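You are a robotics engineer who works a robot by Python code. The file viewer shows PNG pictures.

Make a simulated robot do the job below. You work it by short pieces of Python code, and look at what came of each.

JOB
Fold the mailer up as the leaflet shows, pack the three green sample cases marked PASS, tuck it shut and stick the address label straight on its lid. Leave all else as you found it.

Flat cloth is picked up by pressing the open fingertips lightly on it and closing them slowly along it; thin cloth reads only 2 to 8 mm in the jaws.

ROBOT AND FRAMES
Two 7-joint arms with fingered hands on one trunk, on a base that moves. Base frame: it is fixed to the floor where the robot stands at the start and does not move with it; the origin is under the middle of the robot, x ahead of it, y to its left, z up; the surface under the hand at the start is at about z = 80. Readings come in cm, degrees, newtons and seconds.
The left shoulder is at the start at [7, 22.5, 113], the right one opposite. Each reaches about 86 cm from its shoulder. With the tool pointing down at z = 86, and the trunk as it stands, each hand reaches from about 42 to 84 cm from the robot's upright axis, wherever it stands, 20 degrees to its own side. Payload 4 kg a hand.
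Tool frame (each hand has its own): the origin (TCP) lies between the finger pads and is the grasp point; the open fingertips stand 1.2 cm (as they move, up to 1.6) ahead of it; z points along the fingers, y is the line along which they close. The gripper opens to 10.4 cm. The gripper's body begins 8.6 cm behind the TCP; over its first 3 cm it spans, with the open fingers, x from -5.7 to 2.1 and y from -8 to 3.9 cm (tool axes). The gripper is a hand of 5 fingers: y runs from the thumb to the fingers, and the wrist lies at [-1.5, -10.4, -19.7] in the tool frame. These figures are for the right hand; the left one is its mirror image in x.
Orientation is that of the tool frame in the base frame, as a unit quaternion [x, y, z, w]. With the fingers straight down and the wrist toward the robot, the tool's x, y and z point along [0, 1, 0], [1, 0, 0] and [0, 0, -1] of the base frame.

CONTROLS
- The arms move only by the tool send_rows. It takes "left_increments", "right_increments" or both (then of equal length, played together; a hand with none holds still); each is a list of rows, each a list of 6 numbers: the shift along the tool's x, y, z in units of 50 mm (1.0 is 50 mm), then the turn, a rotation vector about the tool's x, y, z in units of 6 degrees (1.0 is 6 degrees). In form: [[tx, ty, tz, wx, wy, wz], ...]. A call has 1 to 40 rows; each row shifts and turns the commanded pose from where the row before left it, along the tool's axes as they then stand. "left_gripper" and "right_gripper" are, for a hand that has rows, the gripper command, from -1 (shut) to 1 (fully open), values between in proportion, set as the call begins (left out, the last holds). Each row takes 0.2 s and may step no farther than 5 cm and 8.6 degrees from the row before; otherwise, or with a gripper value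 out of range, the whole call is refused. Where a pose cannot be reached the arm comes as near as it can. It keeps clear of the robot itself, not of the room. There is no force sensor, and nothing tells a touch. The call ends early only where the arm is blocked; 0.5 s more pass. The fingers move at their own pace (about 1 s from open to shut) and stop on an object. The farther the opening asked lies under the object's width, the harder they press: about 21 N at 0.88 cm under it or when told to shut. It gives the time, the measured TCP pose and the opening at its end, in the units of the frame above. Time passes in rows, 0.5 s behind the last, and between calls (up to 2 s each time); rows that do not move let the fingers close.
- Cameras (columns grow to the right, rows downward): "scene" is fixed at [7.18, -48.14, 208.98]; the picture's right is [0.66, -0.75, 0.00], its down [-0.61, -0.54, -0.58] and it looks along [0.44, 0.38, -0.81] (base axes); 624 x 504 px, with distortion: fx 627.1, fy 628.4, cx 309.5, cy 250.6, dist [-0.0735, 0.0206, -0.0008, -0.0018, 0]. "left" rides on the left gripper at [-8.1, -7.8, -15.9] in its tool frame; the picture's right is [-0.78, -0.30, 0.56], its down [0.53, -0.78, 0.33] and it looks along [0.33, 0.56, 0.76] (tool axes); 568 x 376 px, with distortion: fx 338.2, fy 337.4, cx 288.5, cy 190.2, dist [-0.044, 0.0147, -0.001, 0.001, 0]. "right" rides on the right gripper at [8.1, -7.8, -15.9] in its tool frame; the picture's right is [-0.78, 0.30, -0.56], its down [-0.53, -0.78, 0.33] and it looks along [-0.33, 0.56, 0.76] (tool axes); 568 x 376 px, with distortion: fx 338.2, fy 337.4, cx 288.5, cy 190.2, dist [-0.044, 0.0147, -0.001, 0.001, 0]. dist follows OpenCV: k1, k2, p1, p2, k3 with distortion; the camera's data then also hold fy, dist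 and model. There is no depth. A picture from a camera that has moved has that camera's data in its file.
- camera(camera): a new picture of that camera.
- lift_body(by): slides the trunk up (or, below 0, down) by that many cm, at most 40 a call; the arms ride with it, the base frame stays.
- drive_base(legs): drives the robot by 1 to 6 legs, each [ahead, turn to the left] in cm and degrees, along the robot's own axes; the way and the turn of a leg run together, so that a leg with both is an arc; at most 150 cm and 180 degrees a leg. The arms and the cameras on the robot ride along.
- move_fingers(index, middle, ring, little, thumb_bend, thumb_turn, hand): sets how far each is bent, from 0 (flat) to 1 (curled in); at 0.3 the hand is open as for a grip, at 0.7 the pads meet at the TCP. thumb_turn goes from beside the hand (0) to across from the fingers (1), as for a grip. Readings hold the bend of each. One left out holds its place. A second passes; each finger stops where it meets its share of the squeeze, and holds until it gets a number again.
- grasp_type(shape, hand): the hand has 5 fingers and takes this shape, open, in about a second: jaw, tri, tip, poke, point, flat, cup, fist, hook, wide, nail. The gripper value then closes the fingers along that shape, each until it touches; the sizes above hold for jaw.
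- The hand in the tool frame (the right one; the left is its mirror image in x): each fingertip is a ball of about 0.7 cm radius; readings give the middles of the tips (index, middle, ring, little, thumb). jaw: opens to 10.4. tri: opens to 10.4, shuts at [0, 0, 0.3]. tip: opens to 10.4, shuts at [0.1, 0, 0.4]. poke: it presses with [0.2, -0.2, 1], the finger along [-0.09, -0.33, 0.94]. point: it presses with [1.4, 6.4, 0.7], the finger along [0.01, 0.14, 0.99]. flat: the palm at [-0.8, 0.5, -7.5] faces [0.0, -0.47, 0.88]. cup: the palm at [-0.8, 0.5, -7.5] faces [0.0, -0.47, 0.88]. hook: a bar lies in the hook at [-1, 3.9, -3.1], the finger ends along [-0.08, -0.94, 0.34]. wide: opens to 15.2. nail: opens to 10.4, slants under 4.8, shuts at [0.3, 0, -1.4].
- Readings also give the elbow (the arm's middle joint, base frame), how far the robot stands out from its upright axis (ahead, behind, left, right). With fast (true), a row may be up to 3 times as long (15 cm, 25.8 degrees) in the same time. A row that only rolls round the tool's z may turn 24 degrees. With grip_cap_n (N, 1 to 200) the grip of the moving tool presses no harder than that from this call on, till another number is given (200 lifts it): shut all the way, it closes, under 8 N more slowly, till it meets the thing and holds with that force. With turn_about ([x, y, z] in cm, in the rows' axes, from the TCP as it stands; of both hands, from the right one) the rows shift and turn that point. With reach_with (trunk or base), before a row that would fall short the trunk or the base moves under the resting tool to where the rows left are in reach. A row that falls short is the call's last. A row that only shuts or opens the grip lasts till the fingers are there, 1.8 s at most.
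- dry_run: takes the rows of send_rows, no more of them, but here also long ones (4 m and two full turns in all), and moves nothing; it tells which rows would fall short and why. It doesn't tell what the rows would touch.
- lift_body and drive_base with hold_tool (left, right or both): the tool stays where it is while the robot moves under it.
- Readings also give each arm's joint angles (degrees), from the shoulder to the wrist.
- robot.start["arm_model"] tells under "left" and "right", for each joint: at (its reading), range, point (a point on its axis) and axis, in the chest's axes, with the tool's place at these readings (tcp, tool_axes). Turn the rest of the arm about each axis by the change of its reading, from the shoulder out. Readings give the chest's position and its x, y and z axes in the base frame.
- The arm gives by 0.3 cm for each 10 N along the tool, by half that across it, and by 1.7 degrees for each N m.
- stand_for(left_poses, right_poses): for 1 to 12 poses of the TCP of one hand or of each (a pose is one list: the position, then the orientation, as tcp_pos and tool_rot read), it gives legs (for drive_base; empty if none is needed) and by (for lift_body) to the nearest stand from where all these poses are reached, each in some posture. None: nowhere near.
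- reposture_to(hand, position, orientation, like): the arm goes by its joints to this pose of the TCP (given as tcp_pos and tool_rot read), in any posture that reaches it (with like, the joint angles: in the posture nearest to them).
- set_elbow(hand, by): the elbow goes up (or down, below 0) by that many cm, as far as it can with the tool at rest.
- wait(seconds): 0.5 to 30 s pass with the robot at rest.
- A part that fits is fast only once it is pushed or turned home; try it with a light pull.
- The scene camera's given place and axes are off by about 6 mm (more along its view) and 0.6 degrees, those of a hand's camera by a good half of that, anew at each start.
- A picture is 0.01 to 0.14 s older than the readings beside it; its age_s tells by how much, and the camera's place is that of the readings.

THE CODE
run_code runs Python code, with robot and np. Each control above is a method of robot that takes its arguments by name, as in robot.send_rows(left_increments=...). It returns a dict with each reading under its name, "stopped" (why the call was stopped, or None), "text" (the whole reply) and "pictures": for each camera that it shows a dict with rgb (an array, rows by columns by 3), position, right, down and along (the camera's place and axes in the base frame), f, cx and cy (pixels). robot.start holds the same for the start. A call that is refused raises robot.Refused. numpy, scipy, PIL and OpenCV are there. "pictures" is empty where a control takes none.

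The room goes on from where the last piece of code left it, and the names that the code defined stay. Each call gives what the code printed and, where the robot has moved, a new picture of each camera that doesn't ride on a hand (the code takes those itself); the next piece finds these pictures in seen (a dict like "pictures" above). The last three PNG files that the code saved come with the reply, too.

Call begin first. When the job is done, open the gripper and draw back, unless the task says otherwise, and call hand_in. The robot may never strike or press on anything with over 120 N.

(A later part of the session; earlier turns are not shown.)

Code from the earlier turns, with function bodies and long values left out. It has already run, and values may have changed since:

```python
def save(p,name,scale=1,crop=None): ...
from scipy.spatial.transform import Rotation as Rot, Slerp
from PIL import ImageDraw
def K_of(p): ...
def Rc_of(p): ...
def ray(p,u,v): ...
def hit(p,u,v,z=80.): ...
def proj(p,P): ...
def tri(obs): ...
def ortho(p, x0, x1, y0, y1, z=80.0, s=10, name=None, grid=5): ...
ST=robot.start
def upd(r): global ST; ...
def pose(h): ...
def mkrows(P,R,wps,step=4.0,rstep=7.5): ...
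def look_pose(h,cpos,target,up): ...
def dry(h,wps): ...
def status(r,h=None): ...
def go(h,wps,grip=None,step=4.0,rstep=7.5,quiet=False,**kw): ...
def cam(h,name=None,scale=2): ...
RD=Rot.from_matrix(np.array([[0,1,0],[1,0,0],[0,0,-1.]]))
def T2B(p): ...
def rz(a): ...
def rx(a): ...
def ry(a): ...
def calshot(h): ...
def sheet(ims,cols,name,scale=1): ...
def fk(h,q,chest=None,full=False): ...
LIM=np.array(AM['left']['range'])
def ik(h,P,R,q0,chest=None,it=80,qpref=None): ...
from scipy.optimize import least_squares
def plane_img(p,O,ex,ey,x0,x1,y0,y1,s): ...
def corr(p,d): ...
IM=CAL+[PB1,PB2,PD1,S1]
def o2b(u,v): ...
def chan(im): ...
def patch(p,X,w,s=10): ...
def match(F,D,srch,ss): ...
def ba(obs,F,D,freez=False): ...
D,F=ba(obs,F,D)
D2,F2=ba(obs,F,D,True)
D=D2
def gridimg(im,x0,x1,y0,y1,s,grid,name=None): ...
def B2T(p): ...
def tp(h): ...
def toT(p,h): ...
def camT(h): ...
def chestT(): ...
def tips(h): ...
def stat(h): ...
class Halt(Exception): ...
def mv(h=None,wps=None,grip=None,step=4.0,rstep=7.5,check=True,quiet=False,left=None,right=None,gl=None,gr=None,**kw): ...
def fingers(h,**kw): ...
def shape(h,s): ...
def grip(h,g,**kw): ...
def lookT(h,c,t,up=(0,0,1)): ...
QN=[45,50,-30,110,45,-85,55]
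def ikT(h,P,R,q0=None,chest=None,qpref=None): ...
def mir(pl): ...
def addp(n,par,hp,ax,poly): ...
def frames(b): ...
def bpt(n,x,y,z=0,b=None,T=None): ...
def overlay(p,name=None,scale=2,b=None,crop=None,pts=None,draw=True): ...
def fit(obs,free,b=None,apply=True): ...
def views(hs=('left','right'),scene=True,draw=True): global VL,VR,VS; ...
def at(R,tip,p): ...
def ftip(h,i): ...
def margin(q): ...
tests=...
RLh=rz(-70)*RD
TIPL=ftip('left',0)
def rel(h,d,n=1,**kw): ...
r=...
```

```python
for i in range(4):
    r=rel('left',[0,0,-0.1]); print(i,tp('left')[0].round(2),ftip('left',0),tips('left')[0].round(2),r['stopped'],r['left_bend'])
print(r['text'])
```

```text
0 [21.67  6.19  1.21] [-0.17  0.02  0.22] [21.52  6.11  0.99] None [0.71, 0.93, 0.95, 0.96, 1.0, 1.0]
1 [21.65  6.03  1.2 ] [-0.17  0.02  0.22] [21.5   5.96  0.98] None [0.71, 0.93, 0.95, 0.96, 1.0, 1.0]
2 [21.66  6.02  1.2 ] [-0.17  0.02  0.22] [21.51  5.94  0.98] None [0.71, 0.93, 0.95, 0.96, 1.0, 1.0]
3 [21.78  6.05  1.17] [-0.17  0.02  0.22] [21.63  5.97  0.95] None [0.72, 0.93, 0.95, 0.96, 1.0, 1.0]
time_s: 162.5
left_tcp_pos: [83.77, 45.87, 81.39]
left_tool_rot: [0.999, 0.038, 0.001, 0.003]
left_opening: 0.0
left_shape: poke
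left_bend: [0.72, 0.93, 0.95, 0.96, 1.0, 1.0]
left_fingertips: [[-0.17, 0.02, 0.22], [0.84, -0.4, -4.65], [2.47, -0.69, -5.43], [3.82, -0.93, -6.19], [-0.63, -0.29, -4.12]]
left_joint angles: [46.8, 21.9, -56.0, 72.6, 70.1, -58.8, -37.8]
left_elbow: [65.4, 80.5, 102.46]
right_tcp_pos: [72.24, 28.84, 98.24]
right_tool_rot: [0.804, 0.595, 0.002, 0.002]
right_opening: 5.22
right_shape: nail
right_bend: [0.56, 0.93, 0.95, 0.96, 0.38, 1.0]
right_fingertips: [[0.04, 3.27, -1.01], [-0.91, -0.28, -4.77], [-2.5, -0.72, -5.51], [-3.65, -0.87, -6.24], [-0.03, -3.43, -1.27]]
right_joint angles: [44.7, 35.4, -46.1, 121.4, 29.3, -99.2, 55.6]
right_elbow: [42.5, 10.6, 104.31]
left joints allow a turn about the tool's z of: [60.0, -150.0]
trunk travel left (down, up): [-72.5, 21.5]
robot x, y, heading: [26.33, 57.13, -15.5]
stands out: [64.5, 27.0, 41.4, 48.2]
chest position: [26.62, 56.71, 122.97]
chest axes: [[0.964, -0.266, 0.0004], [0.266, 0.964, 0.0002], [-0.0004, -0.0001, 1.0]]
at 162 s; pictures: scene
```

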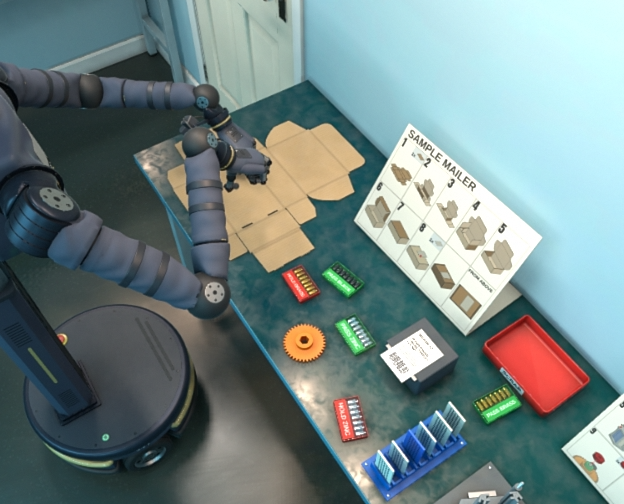

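```python
rel('left',[0,0,0.1])
RN=ry(-6)*RD; TH_=np.array([0,-3.4,-1.26])
mv('right',[(at(RN,TH_,[1.8,-5,8]),RN),(at(RN,TH_,[1.8,-5,1.5]),RN,2)])
for i in range(8):
    r=rel('right',[0,0,-0.13]); print(i,tp('right')[0].round(2),ftip('right',4),tips('right')[4].round(2),tips('right')[0].round(2))
views()
```

```text
right P [ 5.28 -5.    0.65] open 5.22 bend [0.56, 0.93, 0.95, 0.96, 0.38, 1.0] J [25, 30, -70, 120, -8, -86, 73]
   err [-0.04  0.    0.05] 0.2
0 [ 5.22 -4.77  0.65] [-0.03 -3.43 -1.27] [ 1.68 -4.8   1.56] [ 8.37 -4.73  1.99]
1 [ 5.34 -4.86  0.49] [-0.03 -3.43 -1.27] [ 1.8  -4.89  1.4 ] [ 8.49 -4.83  1.83]
2 [ 5.22 -4.92  0.35] [-0.03 -3.43 -1.27] [ 1.68 -4.95  1.26] [ 8.37 -4.88  1.69]
3 [ 5.37 -5.05  0.17] [-0.03 -3.43 -1.27] [ 1.83 -5.08  1.09] [ 8.53 -5.01  1.51]
4 [ 5.39 -4.94  0.01] [-0.03 -3.43 -1.27] [ 1.85 -4.98  0.93] [ 8.54 -4.91  1.35]
5 [ 5.29 -4.91 -0.15] [-0.03 -3.43 -1.27] [ 1.75 -4.94  0.77] [ 8.44 -4.87  1.19]
6 [ 5.42 -5.02 -0.25] [-0.03 -3.43 -1.27] [ 1.88 -5.05  0.67] [ 8.57 -4.98  1.09]
7 [ 5.28 -4.81 -0.27] [-0.03 -3.43 -1.27] [ 1.73 -4.84  0.64] [ 8.43 -4.77  1.07]
at 171 s; pictures: scene, s.png, l.png, r.png
```

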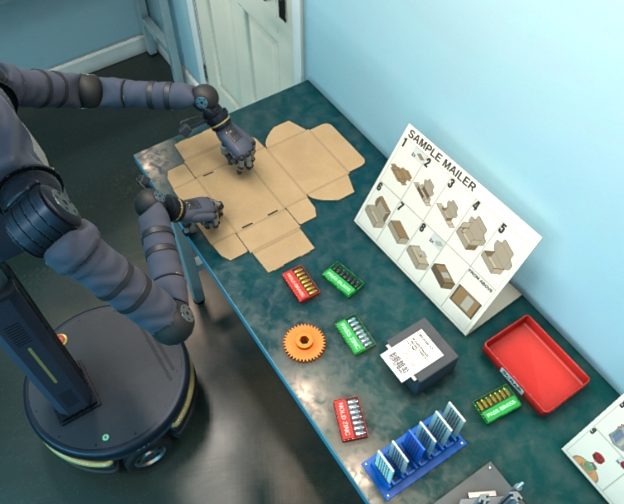

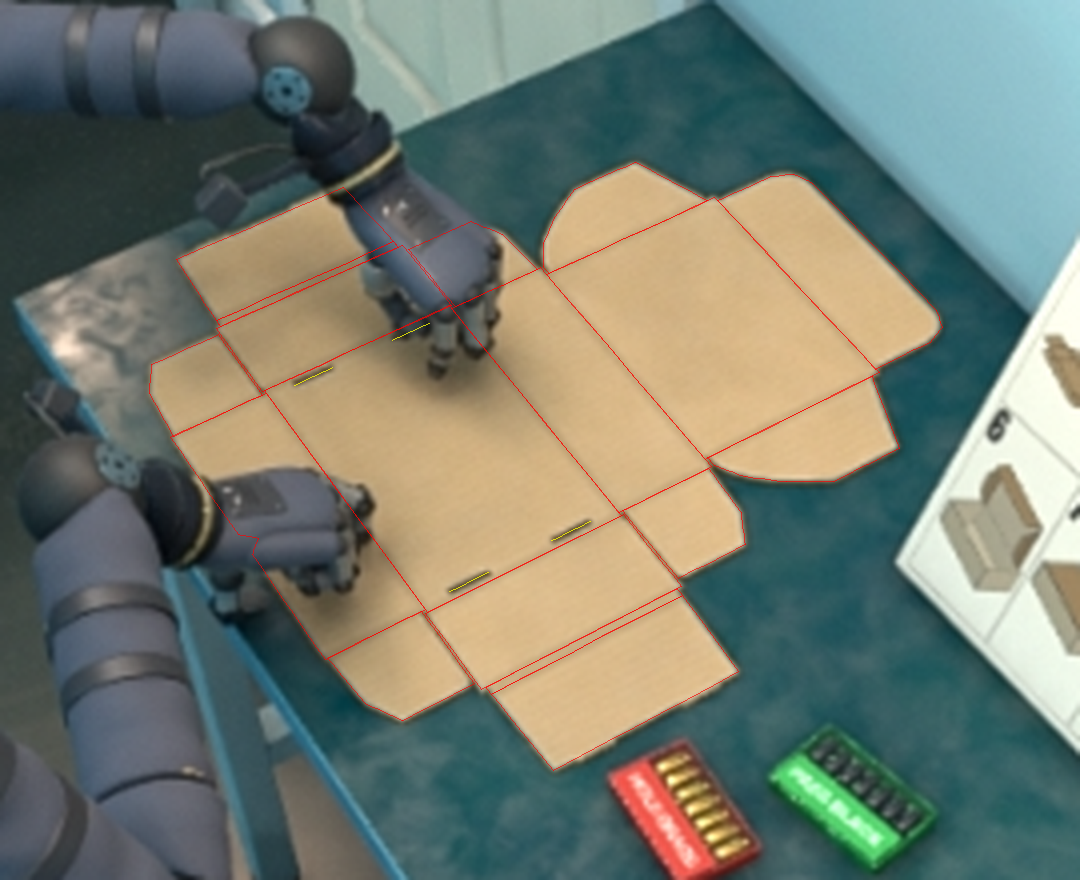

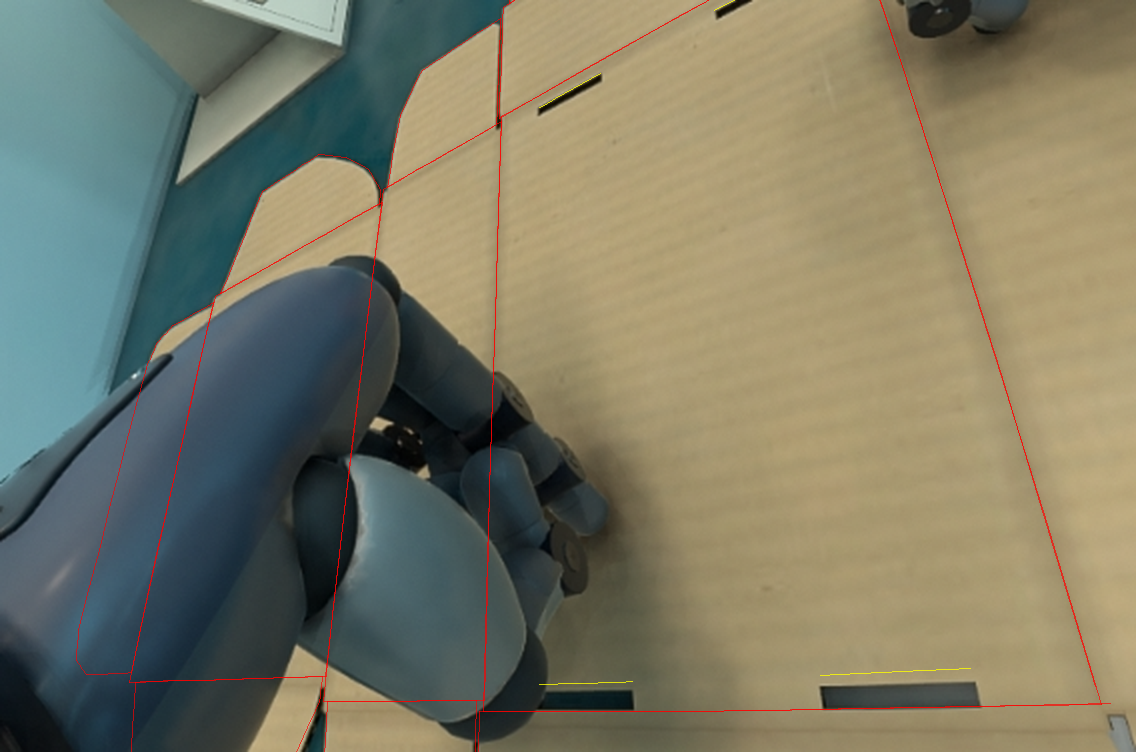

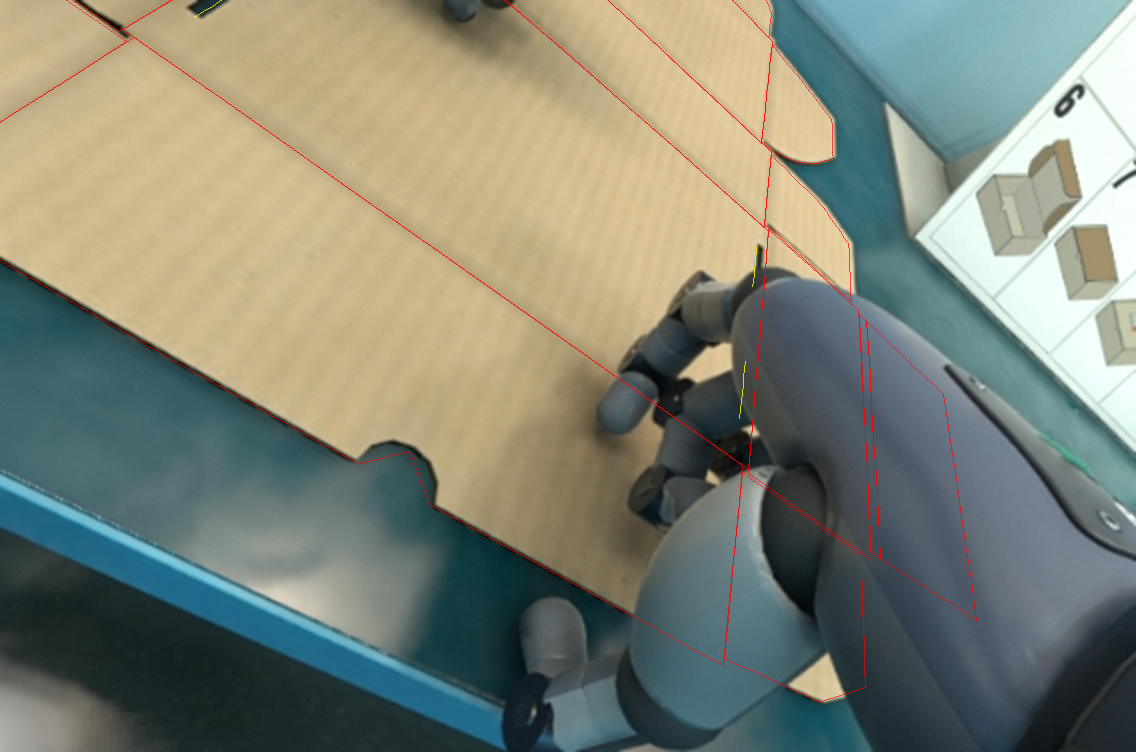

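```python
EXTRA=[VL,VR]
rel('right',[0,0,-0.12])
ims=[]
for i in range(6):
    r=rel('right',[0.35,0,0]); print(i,tp('right')[0].round(2),ftip('right',4),tips('right')[4].round(2),tips('left')[0].round(2))
    VR=camT('right'); ims.append(overlay(VR,None,2.5,crop=(160,200,380,376)))
sheet(ims,3,'c.png')
```

```text
0 [ 5.49 -4.78 -0.26] [-0.07 -3.44 -1.24] [ 1.94 -4.86  0.63] [21.59  5.86  0.96]
1 [ 5.83 -4.83 -0.24] [-0.07 -3.44 -1.24] [ 2.29 -4.91  0.65] [21.66  5.64  0.88]
2 [ 6.21 -4.85 -0.17] [-0.07 -3.44 -1.24] [ 2.67 -4.93  0.73] [21.43  6.12  0.91]
3 [ 6.51 -4.84 -0.3 ] [-0.07 -3.44 -1.24] [ 2.96 -4.92  0.6 ] [21.34  6.09  0.98]
4 [ 6.8  -4.9  -0.15] [-0.04 -3.45 -1.26] [ 3.25 -4.95  0.77] [21.36  6.    0.94]
5 [ 7.08 -4.92 -0.28] [ 0.13 -3.54 -1.21] [ 3.44 -4.81  0.58] [21.34  5.93  1.02]
at 176 s; pictures: scene, c.png
```

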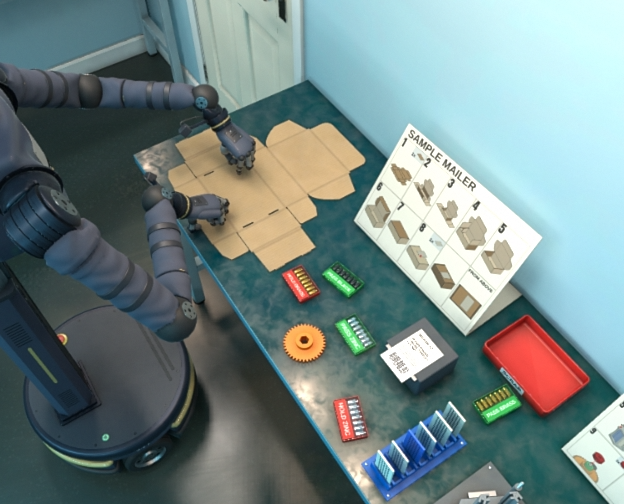

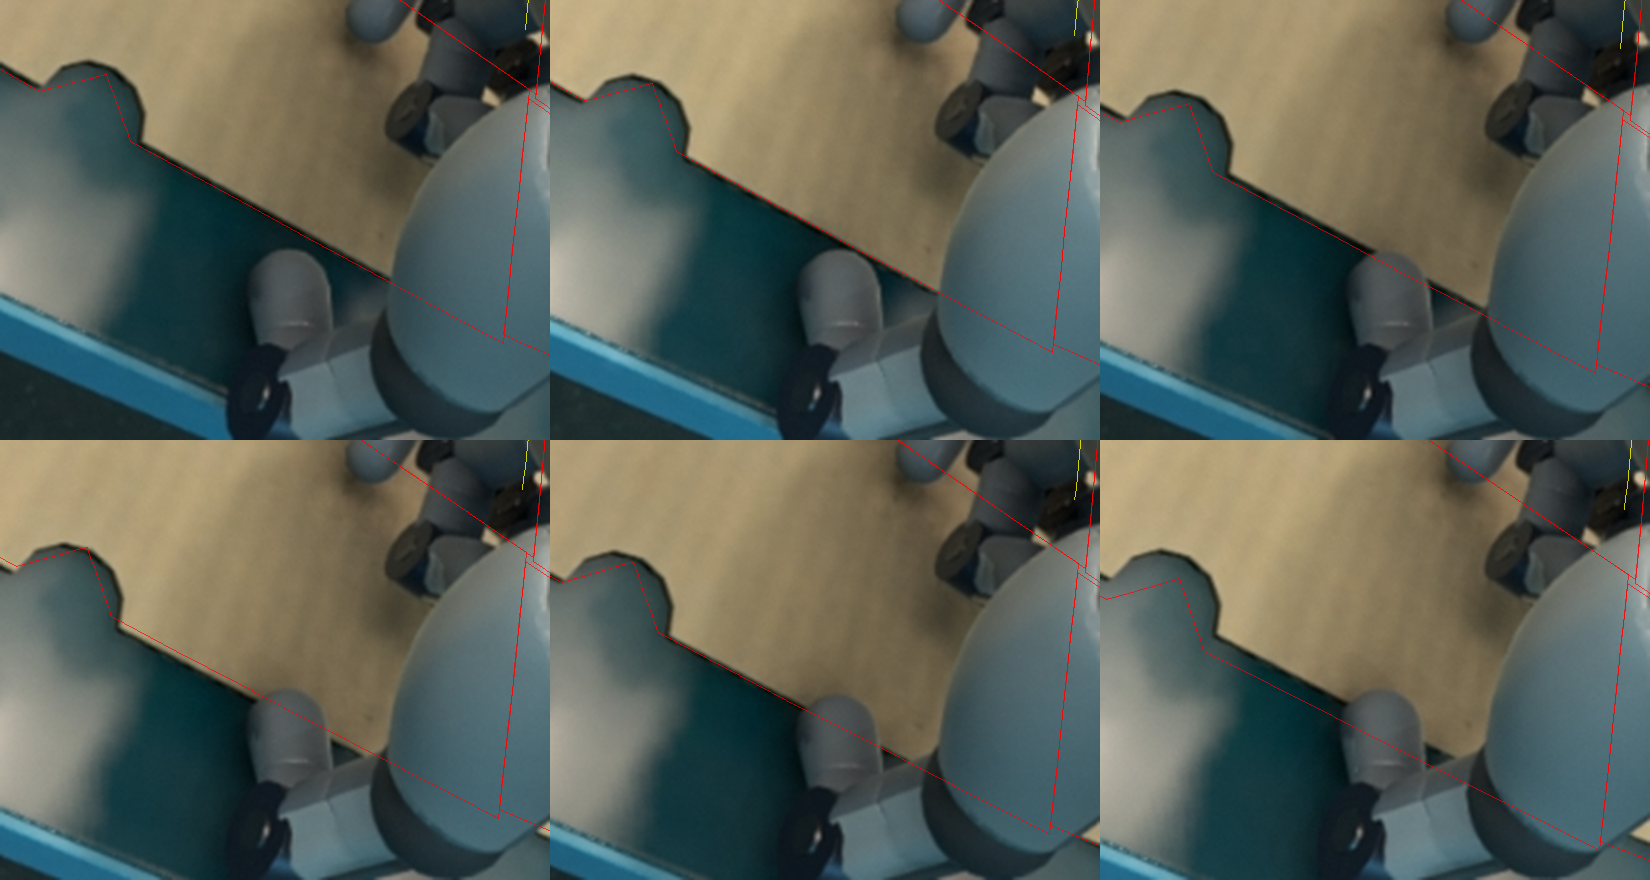

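```python
rel('right',[-0.8,0,0.3]); rel('left',[0,0,4],2)
mv('right',[([6,-10,16],RD)])
P,R=lookT('left',[-6,9,18],[8,-6,12]); print(P.round(1),ikT('left',P,R))
```

```text
right P [  5.85 -10.16  16.07] open 5.24 bend [0.56, 0.93, 0.95, 0.96, 0.38, 1.0] J [38, 34, -53, 137, 22, -108, 65]
   err [-0.15 -0.16  0.07] 0.16
[ 5.6 -4.   9.4] (array([  1.96601952,  22.37814889, -34.32295858, 106.82943235,
        89.55072755, -26.57061202, -32.32264279]), np.float64(2.4948171360229557e-14), np.float64(5.956108059293349e-15))
at 179 s; pictures: scene
```

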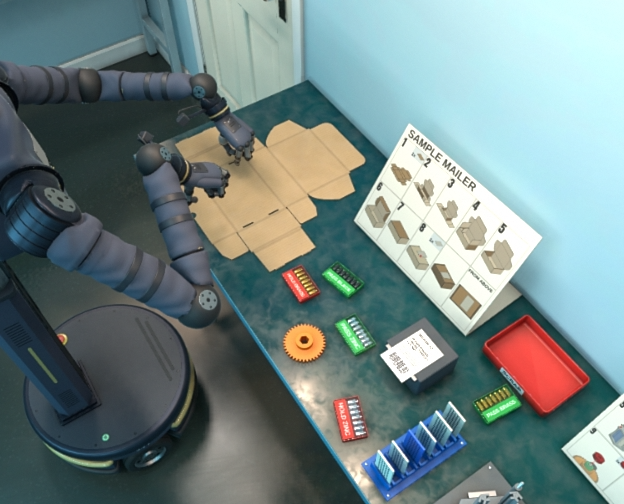

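```python
P,R=lookT('left',[5,14,17],[18,-10,17]); print(P.round(1),ikT('left',P,R))
mv('left',[([20,6,12],RLh),(P,R)])
upd(robot.wait(seconds=0.5))
ims=[]
def sideview(p):
    P,R=tp('right')
    im=plane_img(p,P+R.apply([0.0,0,0]),R.apply([0,0,-1]),R.apply([0,1,0]),-2,6,-8,8,50)
    I=gridimg(im,-2,6,-8,8,50,1); d=ImageDraw.Draw(I)
    for t in (ftip('right',0),ftip('right',4)):
        u=(8-t[1])*50;v=(6+t[2])*50; d.ellipse([u-2,v-2,u+2,v+2],outline=(255,0,0))
    return I
for g in (0.0,-0.5,0.4,1.0):
    grip('right',g); upd(robot.wait(seconds=0.7)); print(g,ftip('right',0),ftip('right',4)); ims.append(sideview(camT('left')))
sheet(ims,2,'c.png')
```

```text
[13.8 -3.  13.6] (array([ 16.06515081,   4.60280903, -14.57879378,  78.38325467,
       109.72513551, -64.1670709 , -59.3570266 ]), np.float64(3.057450200227142e-14), np.float64(1.741660828168481e-14))
left P [13.97 -3.03 13.86] open 0.0 bend [0.71, 0.93, 0.95, 0.96, 1.0, 1.0] J [19, 12, -25, 79, 121, -56, -63]
   err [0.16 0.01 0.26] 0.32
0.0 [ 0.04  3.27 -1.01] [ 0.04 -3.32 -1.26]
-0.5 [ 0.19  2.03 -1.36] [ 0.21 -2.1  -1.58]
0.4 [-0.03  4.34  0.35] [-0.02 -4.36  0.3 ]
1.0 [-0.04  5.93  0.28] [ 0.07 -6.01  0.21]
at 195 s; pictures: scene, c.png
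```

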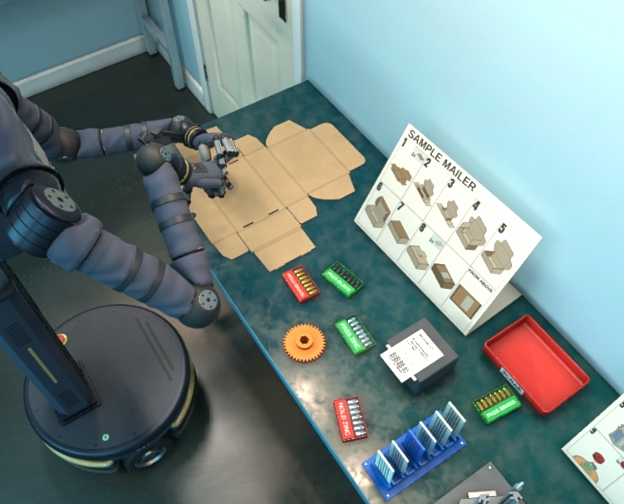

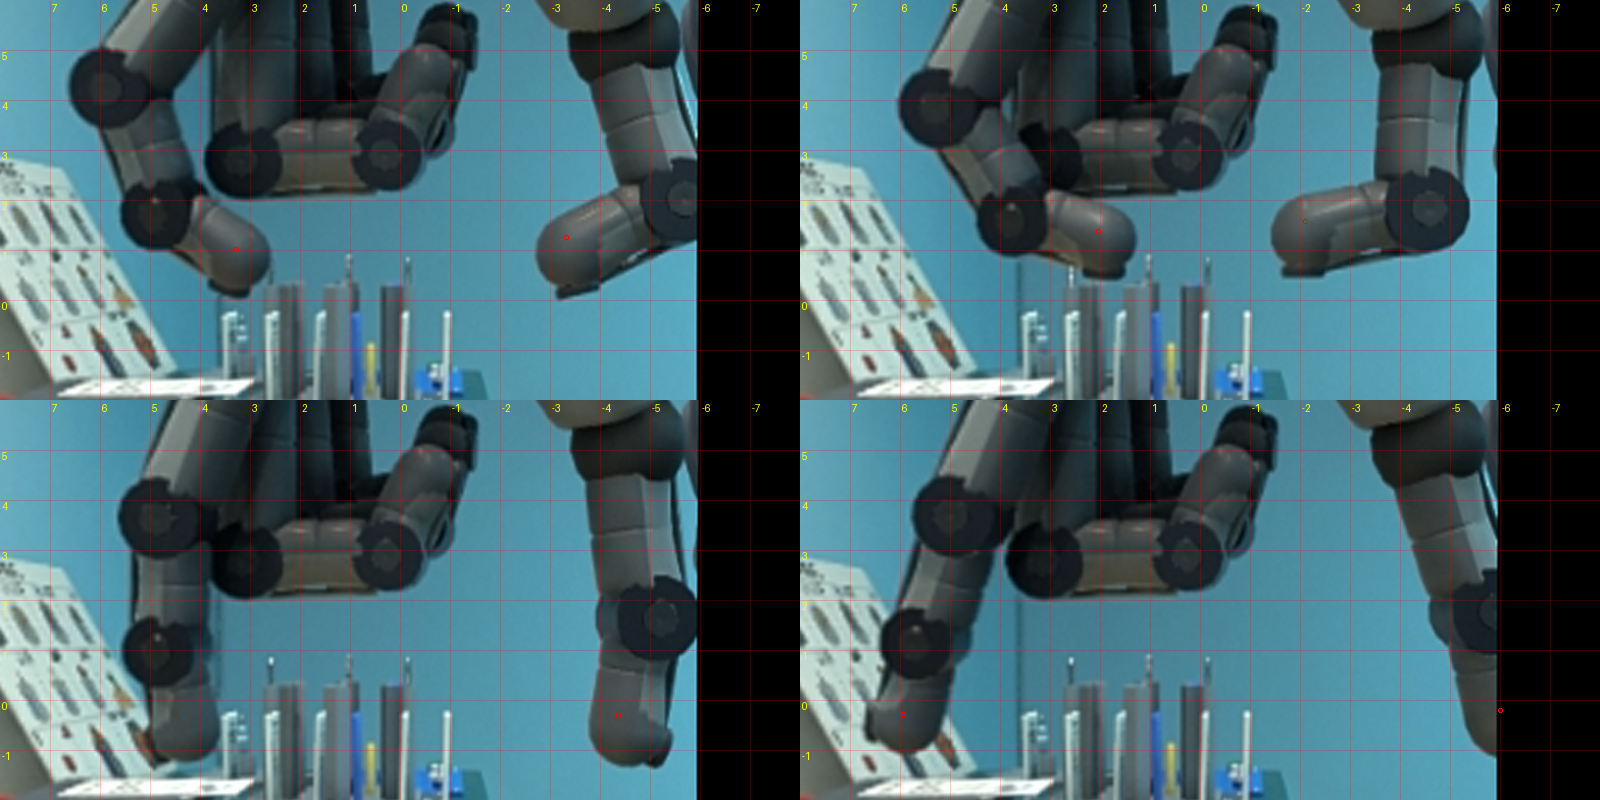

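```python
CMD={}
def sync(*hs):
    for h in hs or ('left','right'): CMD[h]=tp(h)
sync()
def mv(h=None,wps=None,grip=None,step=4.0,rstep=7.5,check=True,quiet=False,left=None,right=None,gl=None,gr=None,free=False,tol=1.2,**kw):
    W={}
    if h: W[h]=wps
    if left is not None: W['left']=left
    if right is not None: W['right']=right
    G={'left':gl,'right':gr}
    if h and grip is not None: G[h]=grip
    rows={k:mkrows(*CMD[k],w,step,rstep) for k,w in W.items()}
    n=max(len(x) for x in rows.values())
    for k in rows: rows[k]+= [[0.]*6]*(n-len(rows[k]))
    for i in range(0,n,40):
        a={k+'_increments':v[i:i+40] for k,v in rows.items()}
        if check:
            t=robot.dry_run(**a)['text']
            if 'every row is in reach' not in t:
                print(t)
                if i>0: sync(*W)
                raise Halt('dry run')
        for k in rows:
            if G[k] is not None and i==0: a[k+'_gripper']=G[k]
        r=upd(robot.send_rows(**a,**kw))
        if r['stopped']: print('STOPPED',r['stopped']); break
    bad=bool(r['stopped'])
    for k,w in W.items():
        P,R=tp(k); Pc,Rc=np.array(w[-1][0],float),w[-1][1]; e=P-Pc; dr=(Rc.inv()*R).as_rotvec(); er=np.degrees(np.linalg.norm(dr))
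        CMD[k]=(Pc+0.4*e,Rc*Rot.from_rotvec(0.4*dr)) if free else (Pc,Rc)
        if np.linalg.norm(e)>tol or er>3: bad=True
        if not quiet or bad: print(k,'P',P.round(2),'err',e.round(2),round(er,2),'open',ST[k+'_opening'],'J',np.round(ST[k+'_joint angles']).astype(int).tolist())
    if bad:
        if r['stopped']: sync(*W)
        raise Halt('short')
    return r
def rel(h,d,step=4.,**kw):
    hs=('left','right') if h=='both' else (h,)
    return mv(**{k:[(CMD[k][0]+np.array(d,float),CMD[k][1])] for k in hs},step=step,**kw)
PK={'right':np.array([0.2,0.1,0.27]),'left':np.array([-0.2,0.1,0.27])}
def poke(h,R,p): return (at(R,PK[h],p),R)
RRh=rz(60)*RD
mv('left',[([18,8,14],rz(-70)*RD)],free=True)
shape('right','poke')
mv(left=[poke('left',RLh,[21.8,7,5])],right=[([10,-10,14],rz(30)*RD),poke('right',RRh,[19,-8,5])],free=True)
mv(left=[poke('left',RLh,[21.8,7,2])],right=[poke('right',RRh,[19,-8,2])],free=True)
mv(left=[poke('left',RLh,[21.8,7,0.7])],right=[poke('right',RRh,[19,-8,0.7])],step=0.4)
rel('both',[-3,0,0],step=0.6)
views()
```

```text
left P [18.12  7.98 13.79] err [ 0.12 -0.02 -0.21] 0.37 open 0.0 J [53, 32, -54, 95, 73, -71, -22]
left P [21.74  7.16  5.27] err [-0.21 -0.   -0.  ] 0.25 open 0.0 J [50, 25, -56, 78, 72, -62, -34]
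right P [19.14 -7.86  5.34] err [0.02 0.33 0.07] 0.38 open 0.02 J [46, 34, -56, 91, 65, -59, -18]
left P [21.78  7.19  2.22] err [-0.18  0.03 -0.05] 0.25 open 0.0 J [48, 24, -56, 74, 71, -60, -38]
right P [19.03 -7.99  2.17] err [-0.09  0.2  -0.1 ] 0.31 open 0.02 J [43, 33, -57, 87, 64, -55, -21]
left P [22.07  6.96  1.18] err [ 0.11 -0.2   0.21] 0.38 open 0.0 J [47, 23, -56, 72, 72, -59, -39]
right P [19.18 -8.19  1.17] err [ 0.06 -0.    0.2 ] 0.28 open 0.02 J [43, 32, -58, 86, 65, -54, -22]
left P [19.17  7.17  1.32] err [0.21 0.01 0.35] 0.6 open 0.0 J [44, 26, -56, 81, 69, -58, -34]
right P [16.1  -8.1   1.24] err [-0.02  0.08  0.27] 0.25 open 0.02 J [40, 36, -58, 93, 62, -54, -18]
at 208 s; pictures: scene, s.png, l.png, r.png
```

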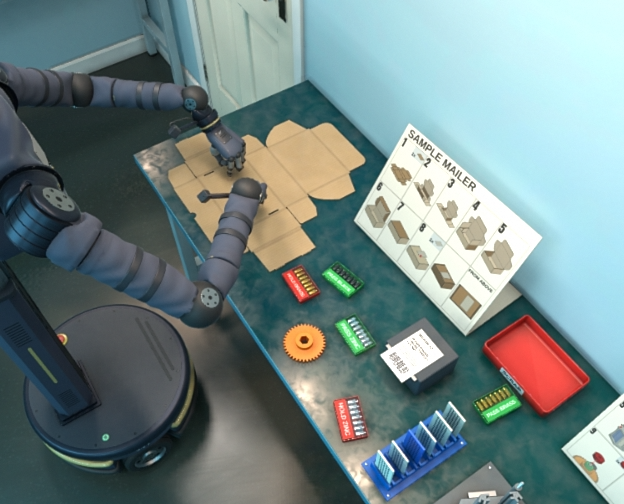

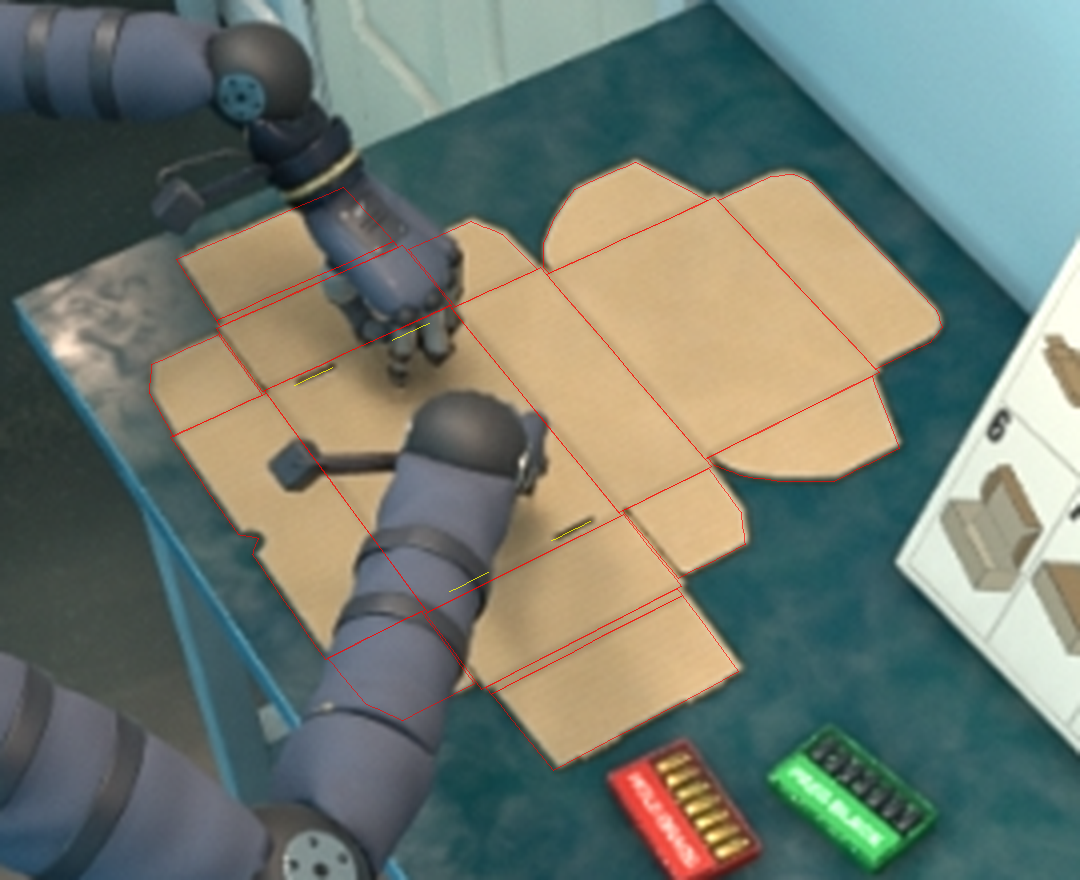

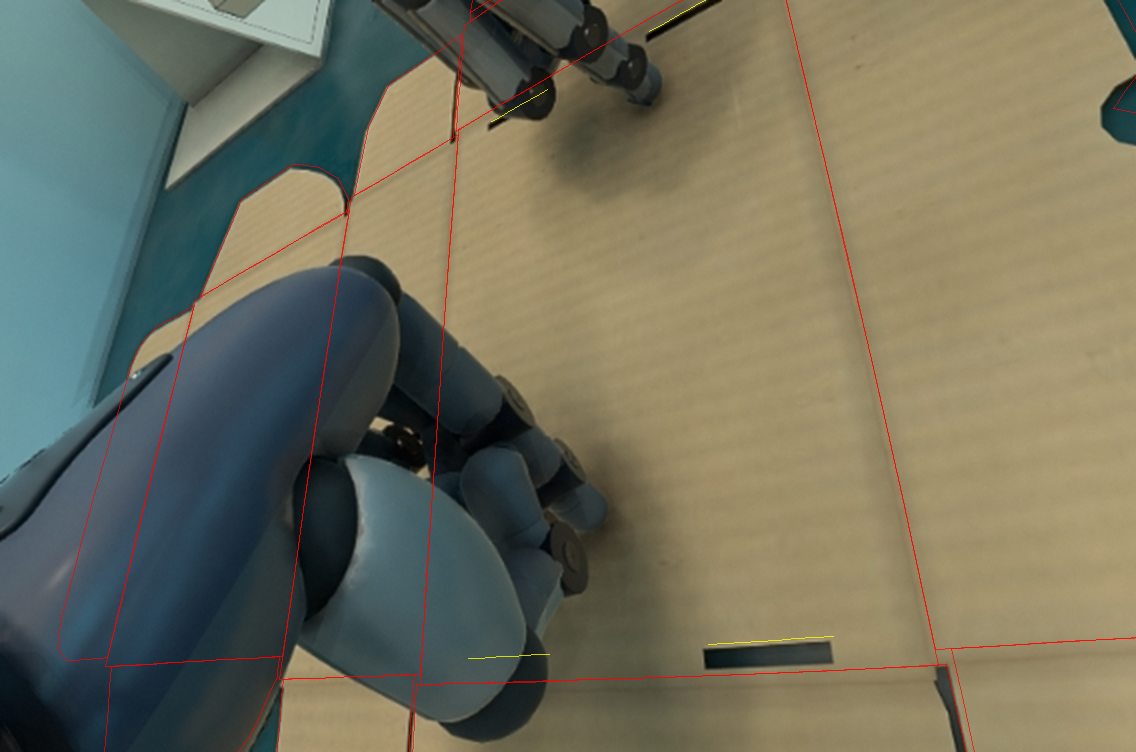

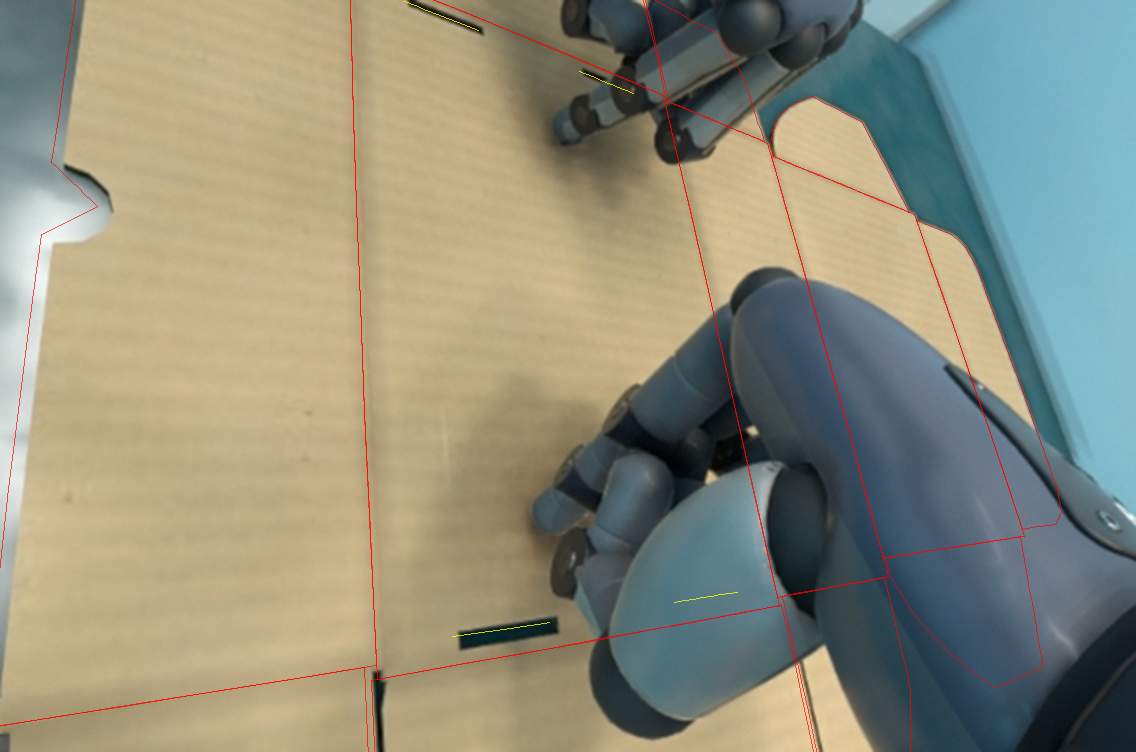

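```python
rel('both',[0,0,1.5])
RLh=rz(-70)*ry(-28)*RD; RRh=rz(60)*ry(-28)*RD
mv(left=[poke('left',RLh,[22,7,2])],right=[poke('right',RRh,[21,-8,2])],free=True)
mv(left=[poke('left',RLh,[22,7,0.6])],right=[poke('right',RRh,[21,-8,0.6])],step=0.4)
print(tips('left')[0],tips('right')[0])
rel('both',[-3,0,0],step=0.5)
print(tips('left')[0],tips('right')[0])
views(hs=('right',))
```

```text
left P [19.06  7.08  2.38] err [ 0.1  -0.08 -0.09] 0.3 open 0.0 J [46, 27, -58, 82, 69, -59, -32]
right P [16.2  -8.15  2.52] err [0.08 0.04 0.05] 0.19 open 0.02 J [41, 36, -58, 95, 62, -55, -16]
left P [22.19  7.35  2.1 ] err [ 0.07  0.08 -0.09] 0.51 open 0.0 J [33, 26, -40, 71, 100, -49, -72]
right P [21.11 -8.35  2.17] err [ 0.05 -0.06 -0.02] 0.33 open 0.02 J [29, 35, -44, 82, 98, -35, -62]
left P [22.17  7.3   0.98] err [0.06 0.03 0.19] 0.51 open 0.0 J [33, 24, -40, 69, 100, -49, -75]
right P [20.97 -8.21  0.9 ] err [-0.1   0.07  0.11] 0.33 open 0.02 J [28, 34, -44, 80, 99, -35, -64]
[21.97791777  7.06411259  0.71316836] [20.85934744 -7.9015448   0.65152084]
left P [19.19  7.18  0.84] err [ 0.07 -0.09  0.05] 0.37 open 0.0 J [28, 28, -40, 77, 98, -46, -71]
right P [18.23 -8.4   0.82] err [ 0.16 -0.11  0.03] 0.29 open 0.02 J [24, 37, -44, 87, 97, -32, -61]
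[18.99238061  6.94487702  0.57235312] [18.18381316 -8.15890496  0.66864494]
at 213 s; pictures: scene, s.png, r.png
```

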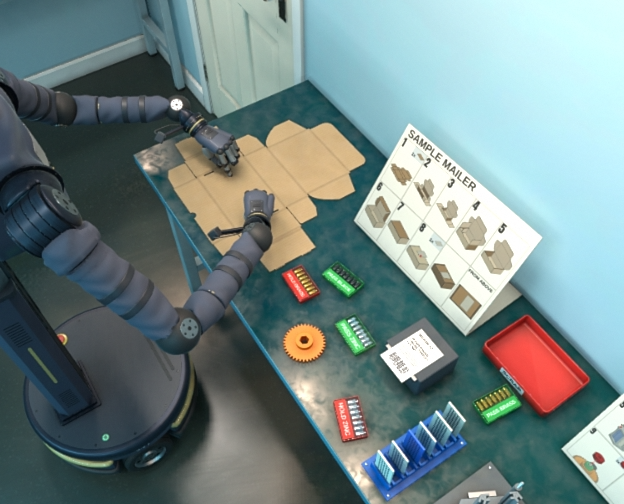

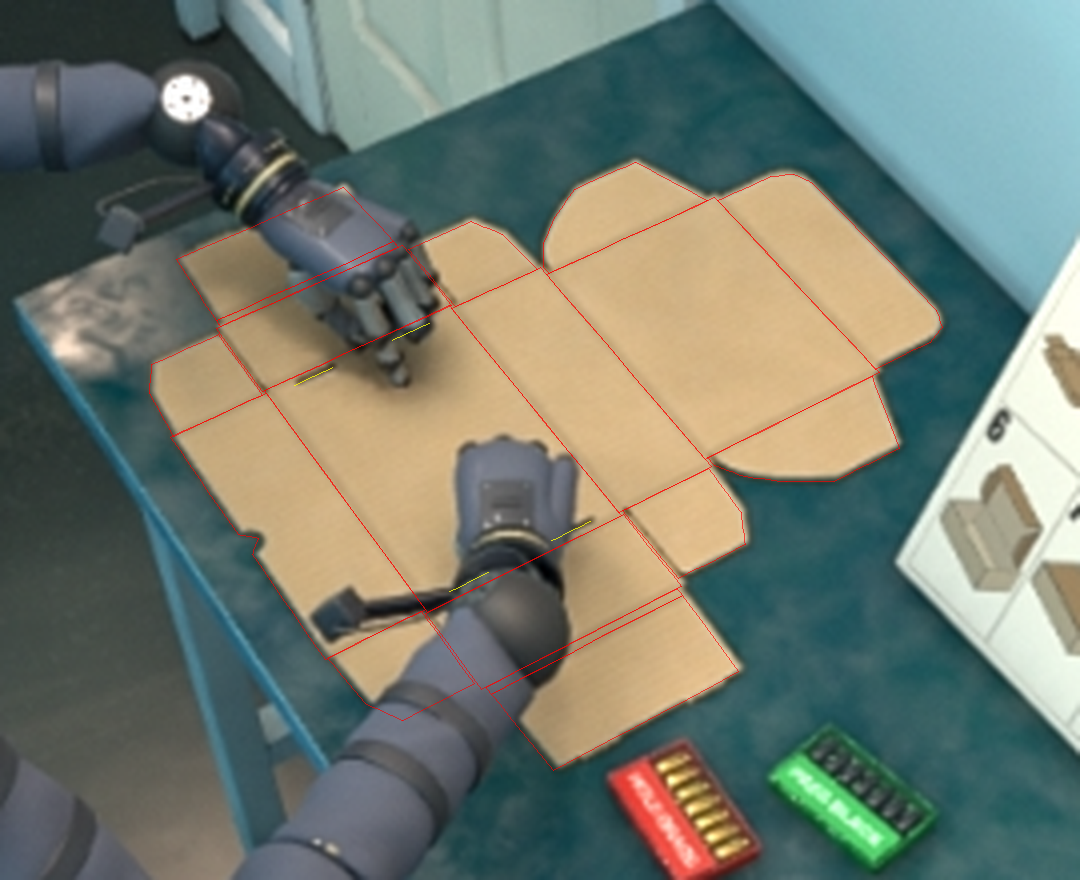

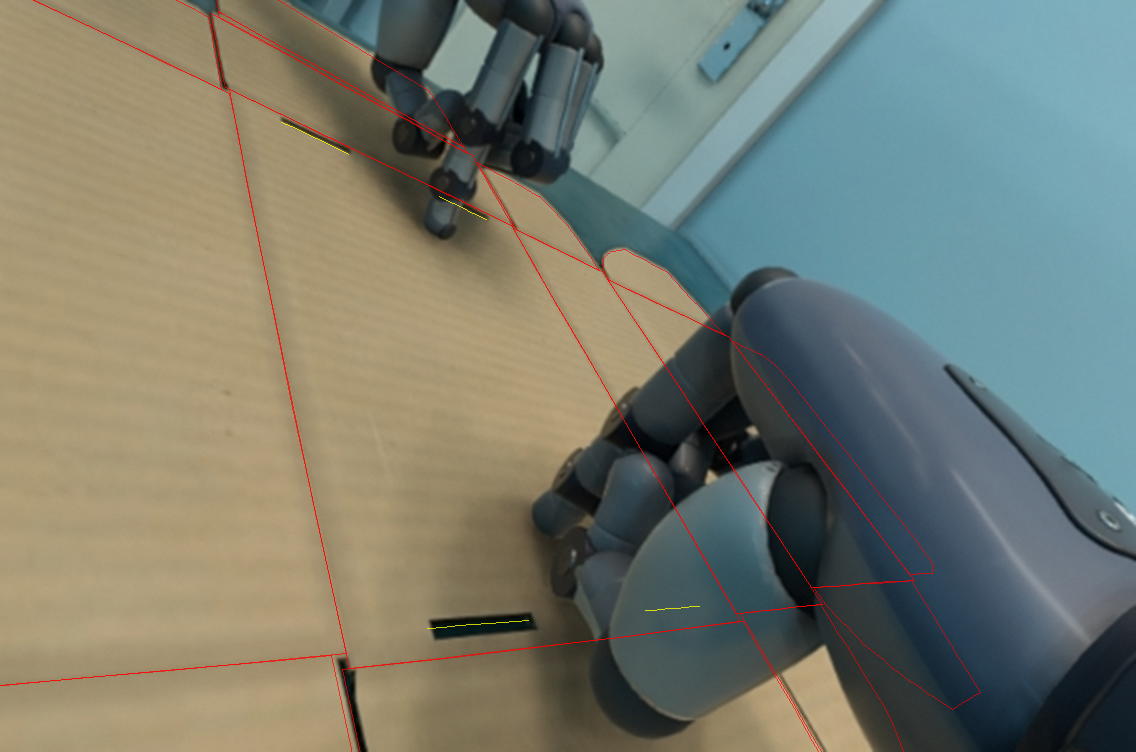

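```python
for i in range(2):
    rel('both',[0,0,-0.15]); print(tips('left')[0].round(2),tips('right')[0].round(2),ftip('left',0),ftip('right',0))
rel('both',[-2,0,0],step=0.4)
print(tips('left')[0].round(2),tips('right')[0].round(2),ftip('left',0),ftip('right',0))
views(hs=())
```

```text
left P [19.18  7.35  0.91] err [0.06 0.08 0.27] 0.46 open 0.0 J [28, 28, -40, 77, 98, -46, -71]
right P [18.24 -8.37  0.84] err [ 0.18 -0.09  0.2 ] 0.32 open 0.02 J [24, 37, -44, 87, 97, -32, -62]
[19.13  6.94  0.68] [18.2  -8.13  0.69] [-0.19  0.22  0.38] [0.16 0.09 0.22]
left P [19.2   7.31  0.89] err [0.09 0.04 0.4 ] 0.52 open 0.0 J [28, 28, -40, 77, 98, -46, -72]
right P [18.23 -8.38  0.84] err [ 0.17 -0.09  0.35] 0.35 open 0.02 J [24, 37, -44, 87, 97, -32, -62]
[19.11  7.02  0.76] [18.19 -8.14  0.69] [-0.18  0.15  0.23] [0.16 0.09 0.22]
left P [17.38  7.33  0.74] err [0.26 0.06 0.25] 0.29 open 0.0 J [26, 30, -42, 82, 97, -43, -69]
right P [16.3  -8.35  0.77] err [ 0.23 -0.06  0.28] 0.4 open 0.02 J [22, 40, -45, 91, 96, -30, -60]
[17.35  6.75  0.6 ] [16.25 -8.11  0.62] [-0.23  0.41  0.37] [0.16 0.09 0.22]
at 216 s; pictures: scene, s.png
```

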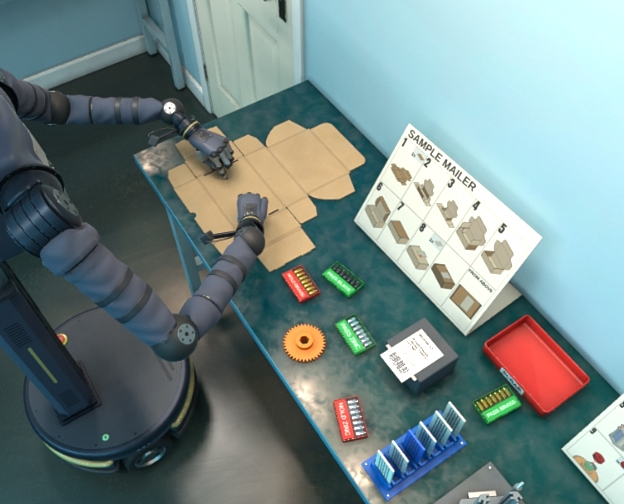

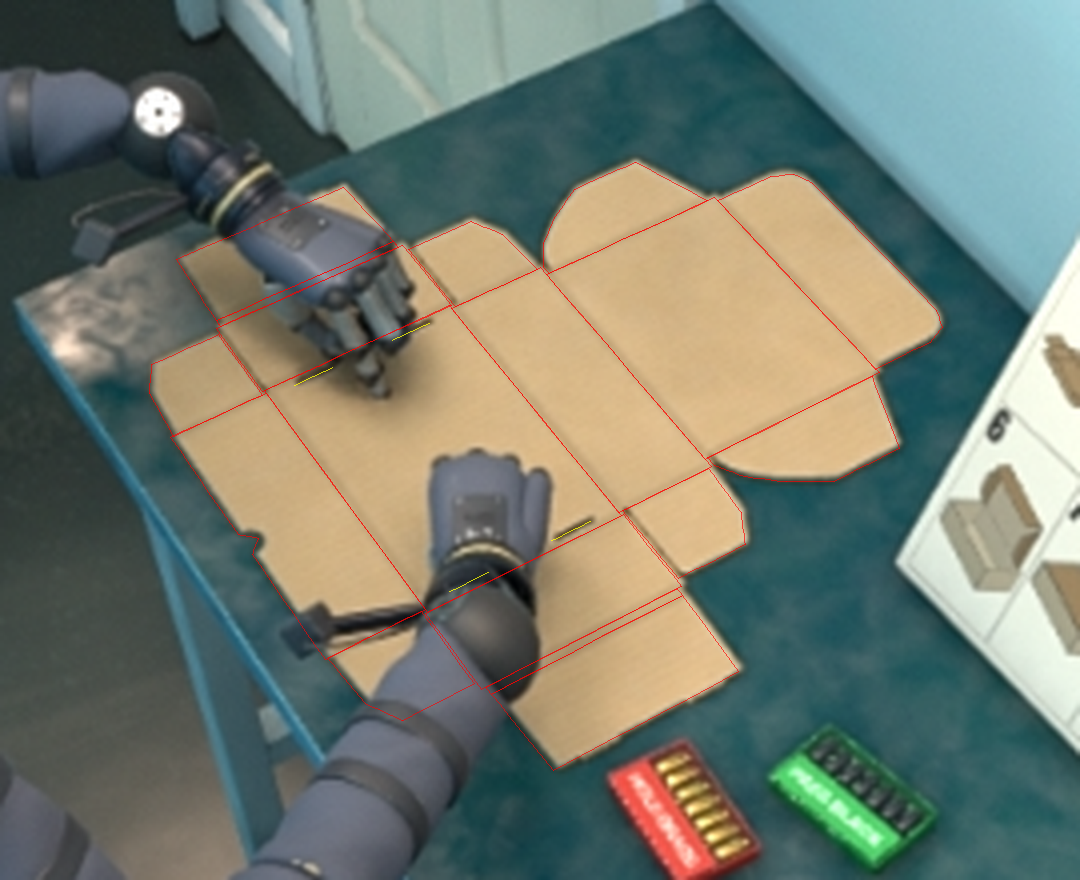

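```python
rel('both',[0,0,6],free=True)
for e in EXTRA:
    p=e['raw']; p['h']=e['h']; IM.append(p)
obs=match(F,D,0.6,0.8)
def ba2(obs,F,D,z):
    I=obs[:,0].astype(int);J=obs[:,1].astype(int); n=len(F); m=len(IM)
    def un(x): return {'left':x[:6],'right':x[6:12],'scene':x[12:18]},np.c_[x[18:18+2*n].reshape(n,2),np.full(n,z)],x[18+2*n:].reshape(m,6)
    def res(x):
        d,Fx,N=un(x); out=[]
        for i,p in enumerate(IM):
            k=I==i
            if k.any(): out.append(((proj(corr(p,d[p['h']]+(0 if p['h']=='scene' else N[i])),Fx[J[k]])-obs[k,2:])/0.35).ravel())
        out+= [x[:12]/0.35,x[12:18]/0.7,(Fx-F).ravel()/5,(N/np.array([.07,.07,.07,.12,.12,.12])).ravel()]
        return np.concatenate(out)
    x0=np.r_[D['left'],D['right'],D['scene'],F[:,:2].ravel(),np.zeros(6*m)]
    s=least_squares(res,x0,loss='soft_l1',max_nfev=30); print('cost',s.cost,len(obs)); return un(s.x)
for z in (80.17,80.4):
    D3,F3,N3=ba2(obs,F,D,z); print(z,{k:v.round(2) for k,v in D3.items()},N3.std(0).round(2),(F3[5]+F3[6]+F3[7]+F3[28])/4,np.linalg.norm(F3[25]-F3[8]),np.linalg.norm(F2[25]-F2[8]))
    if z==80.17: DD=D3;FF=F3
```

```text
left P [17.08  7.05  6.5 ] err [-0.03 -0.23  0.01] 0.44 open 0.0 J [29, 35, -42, 91, 93, -44, -56]
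right P [16.05 -8.33  6.62] err [-0.01 -0.04  0.13] 0.4 open 0.02 J [27, 45, -46, 100, 89, -31, -44]
cost 127.78366960321381 350
80.17 {'left': array([ 0.22, -0.02,  0.61, -0.17, -0.57, -0.06]), 'right': array([-0.01, -0.31,  0.28, -0.3 , -0.29, -0.12]), 'scene': array([ 0.02, -0.62, -0.37, -0.13,  0.28,  0.25])} [0.03 0.04 0.05 0.05 0.06 0.04] [78.80637311 40.89811164 80.17      ] 53.28823069252669 53.302770502218905
cost 127.49987788736263 350
80.4 {'left': array([ 0.17, -0.08,  0.37, -0.15, -0.57, -0.06]), 'right': array([-0.02, -0.38,  0.06, -0.28, -0.28, -0.11]), 'scene': array([-0.  , -0.7 , -0.5 , -0.15,  0.31,  0.25])} [0.03 0.05 0.05 0.05 0.05 0.04] [78.74674569 40.96314913 80.4       ] 53.29187304495136 53.302770502218905
at 217 s; pictures: scene
```

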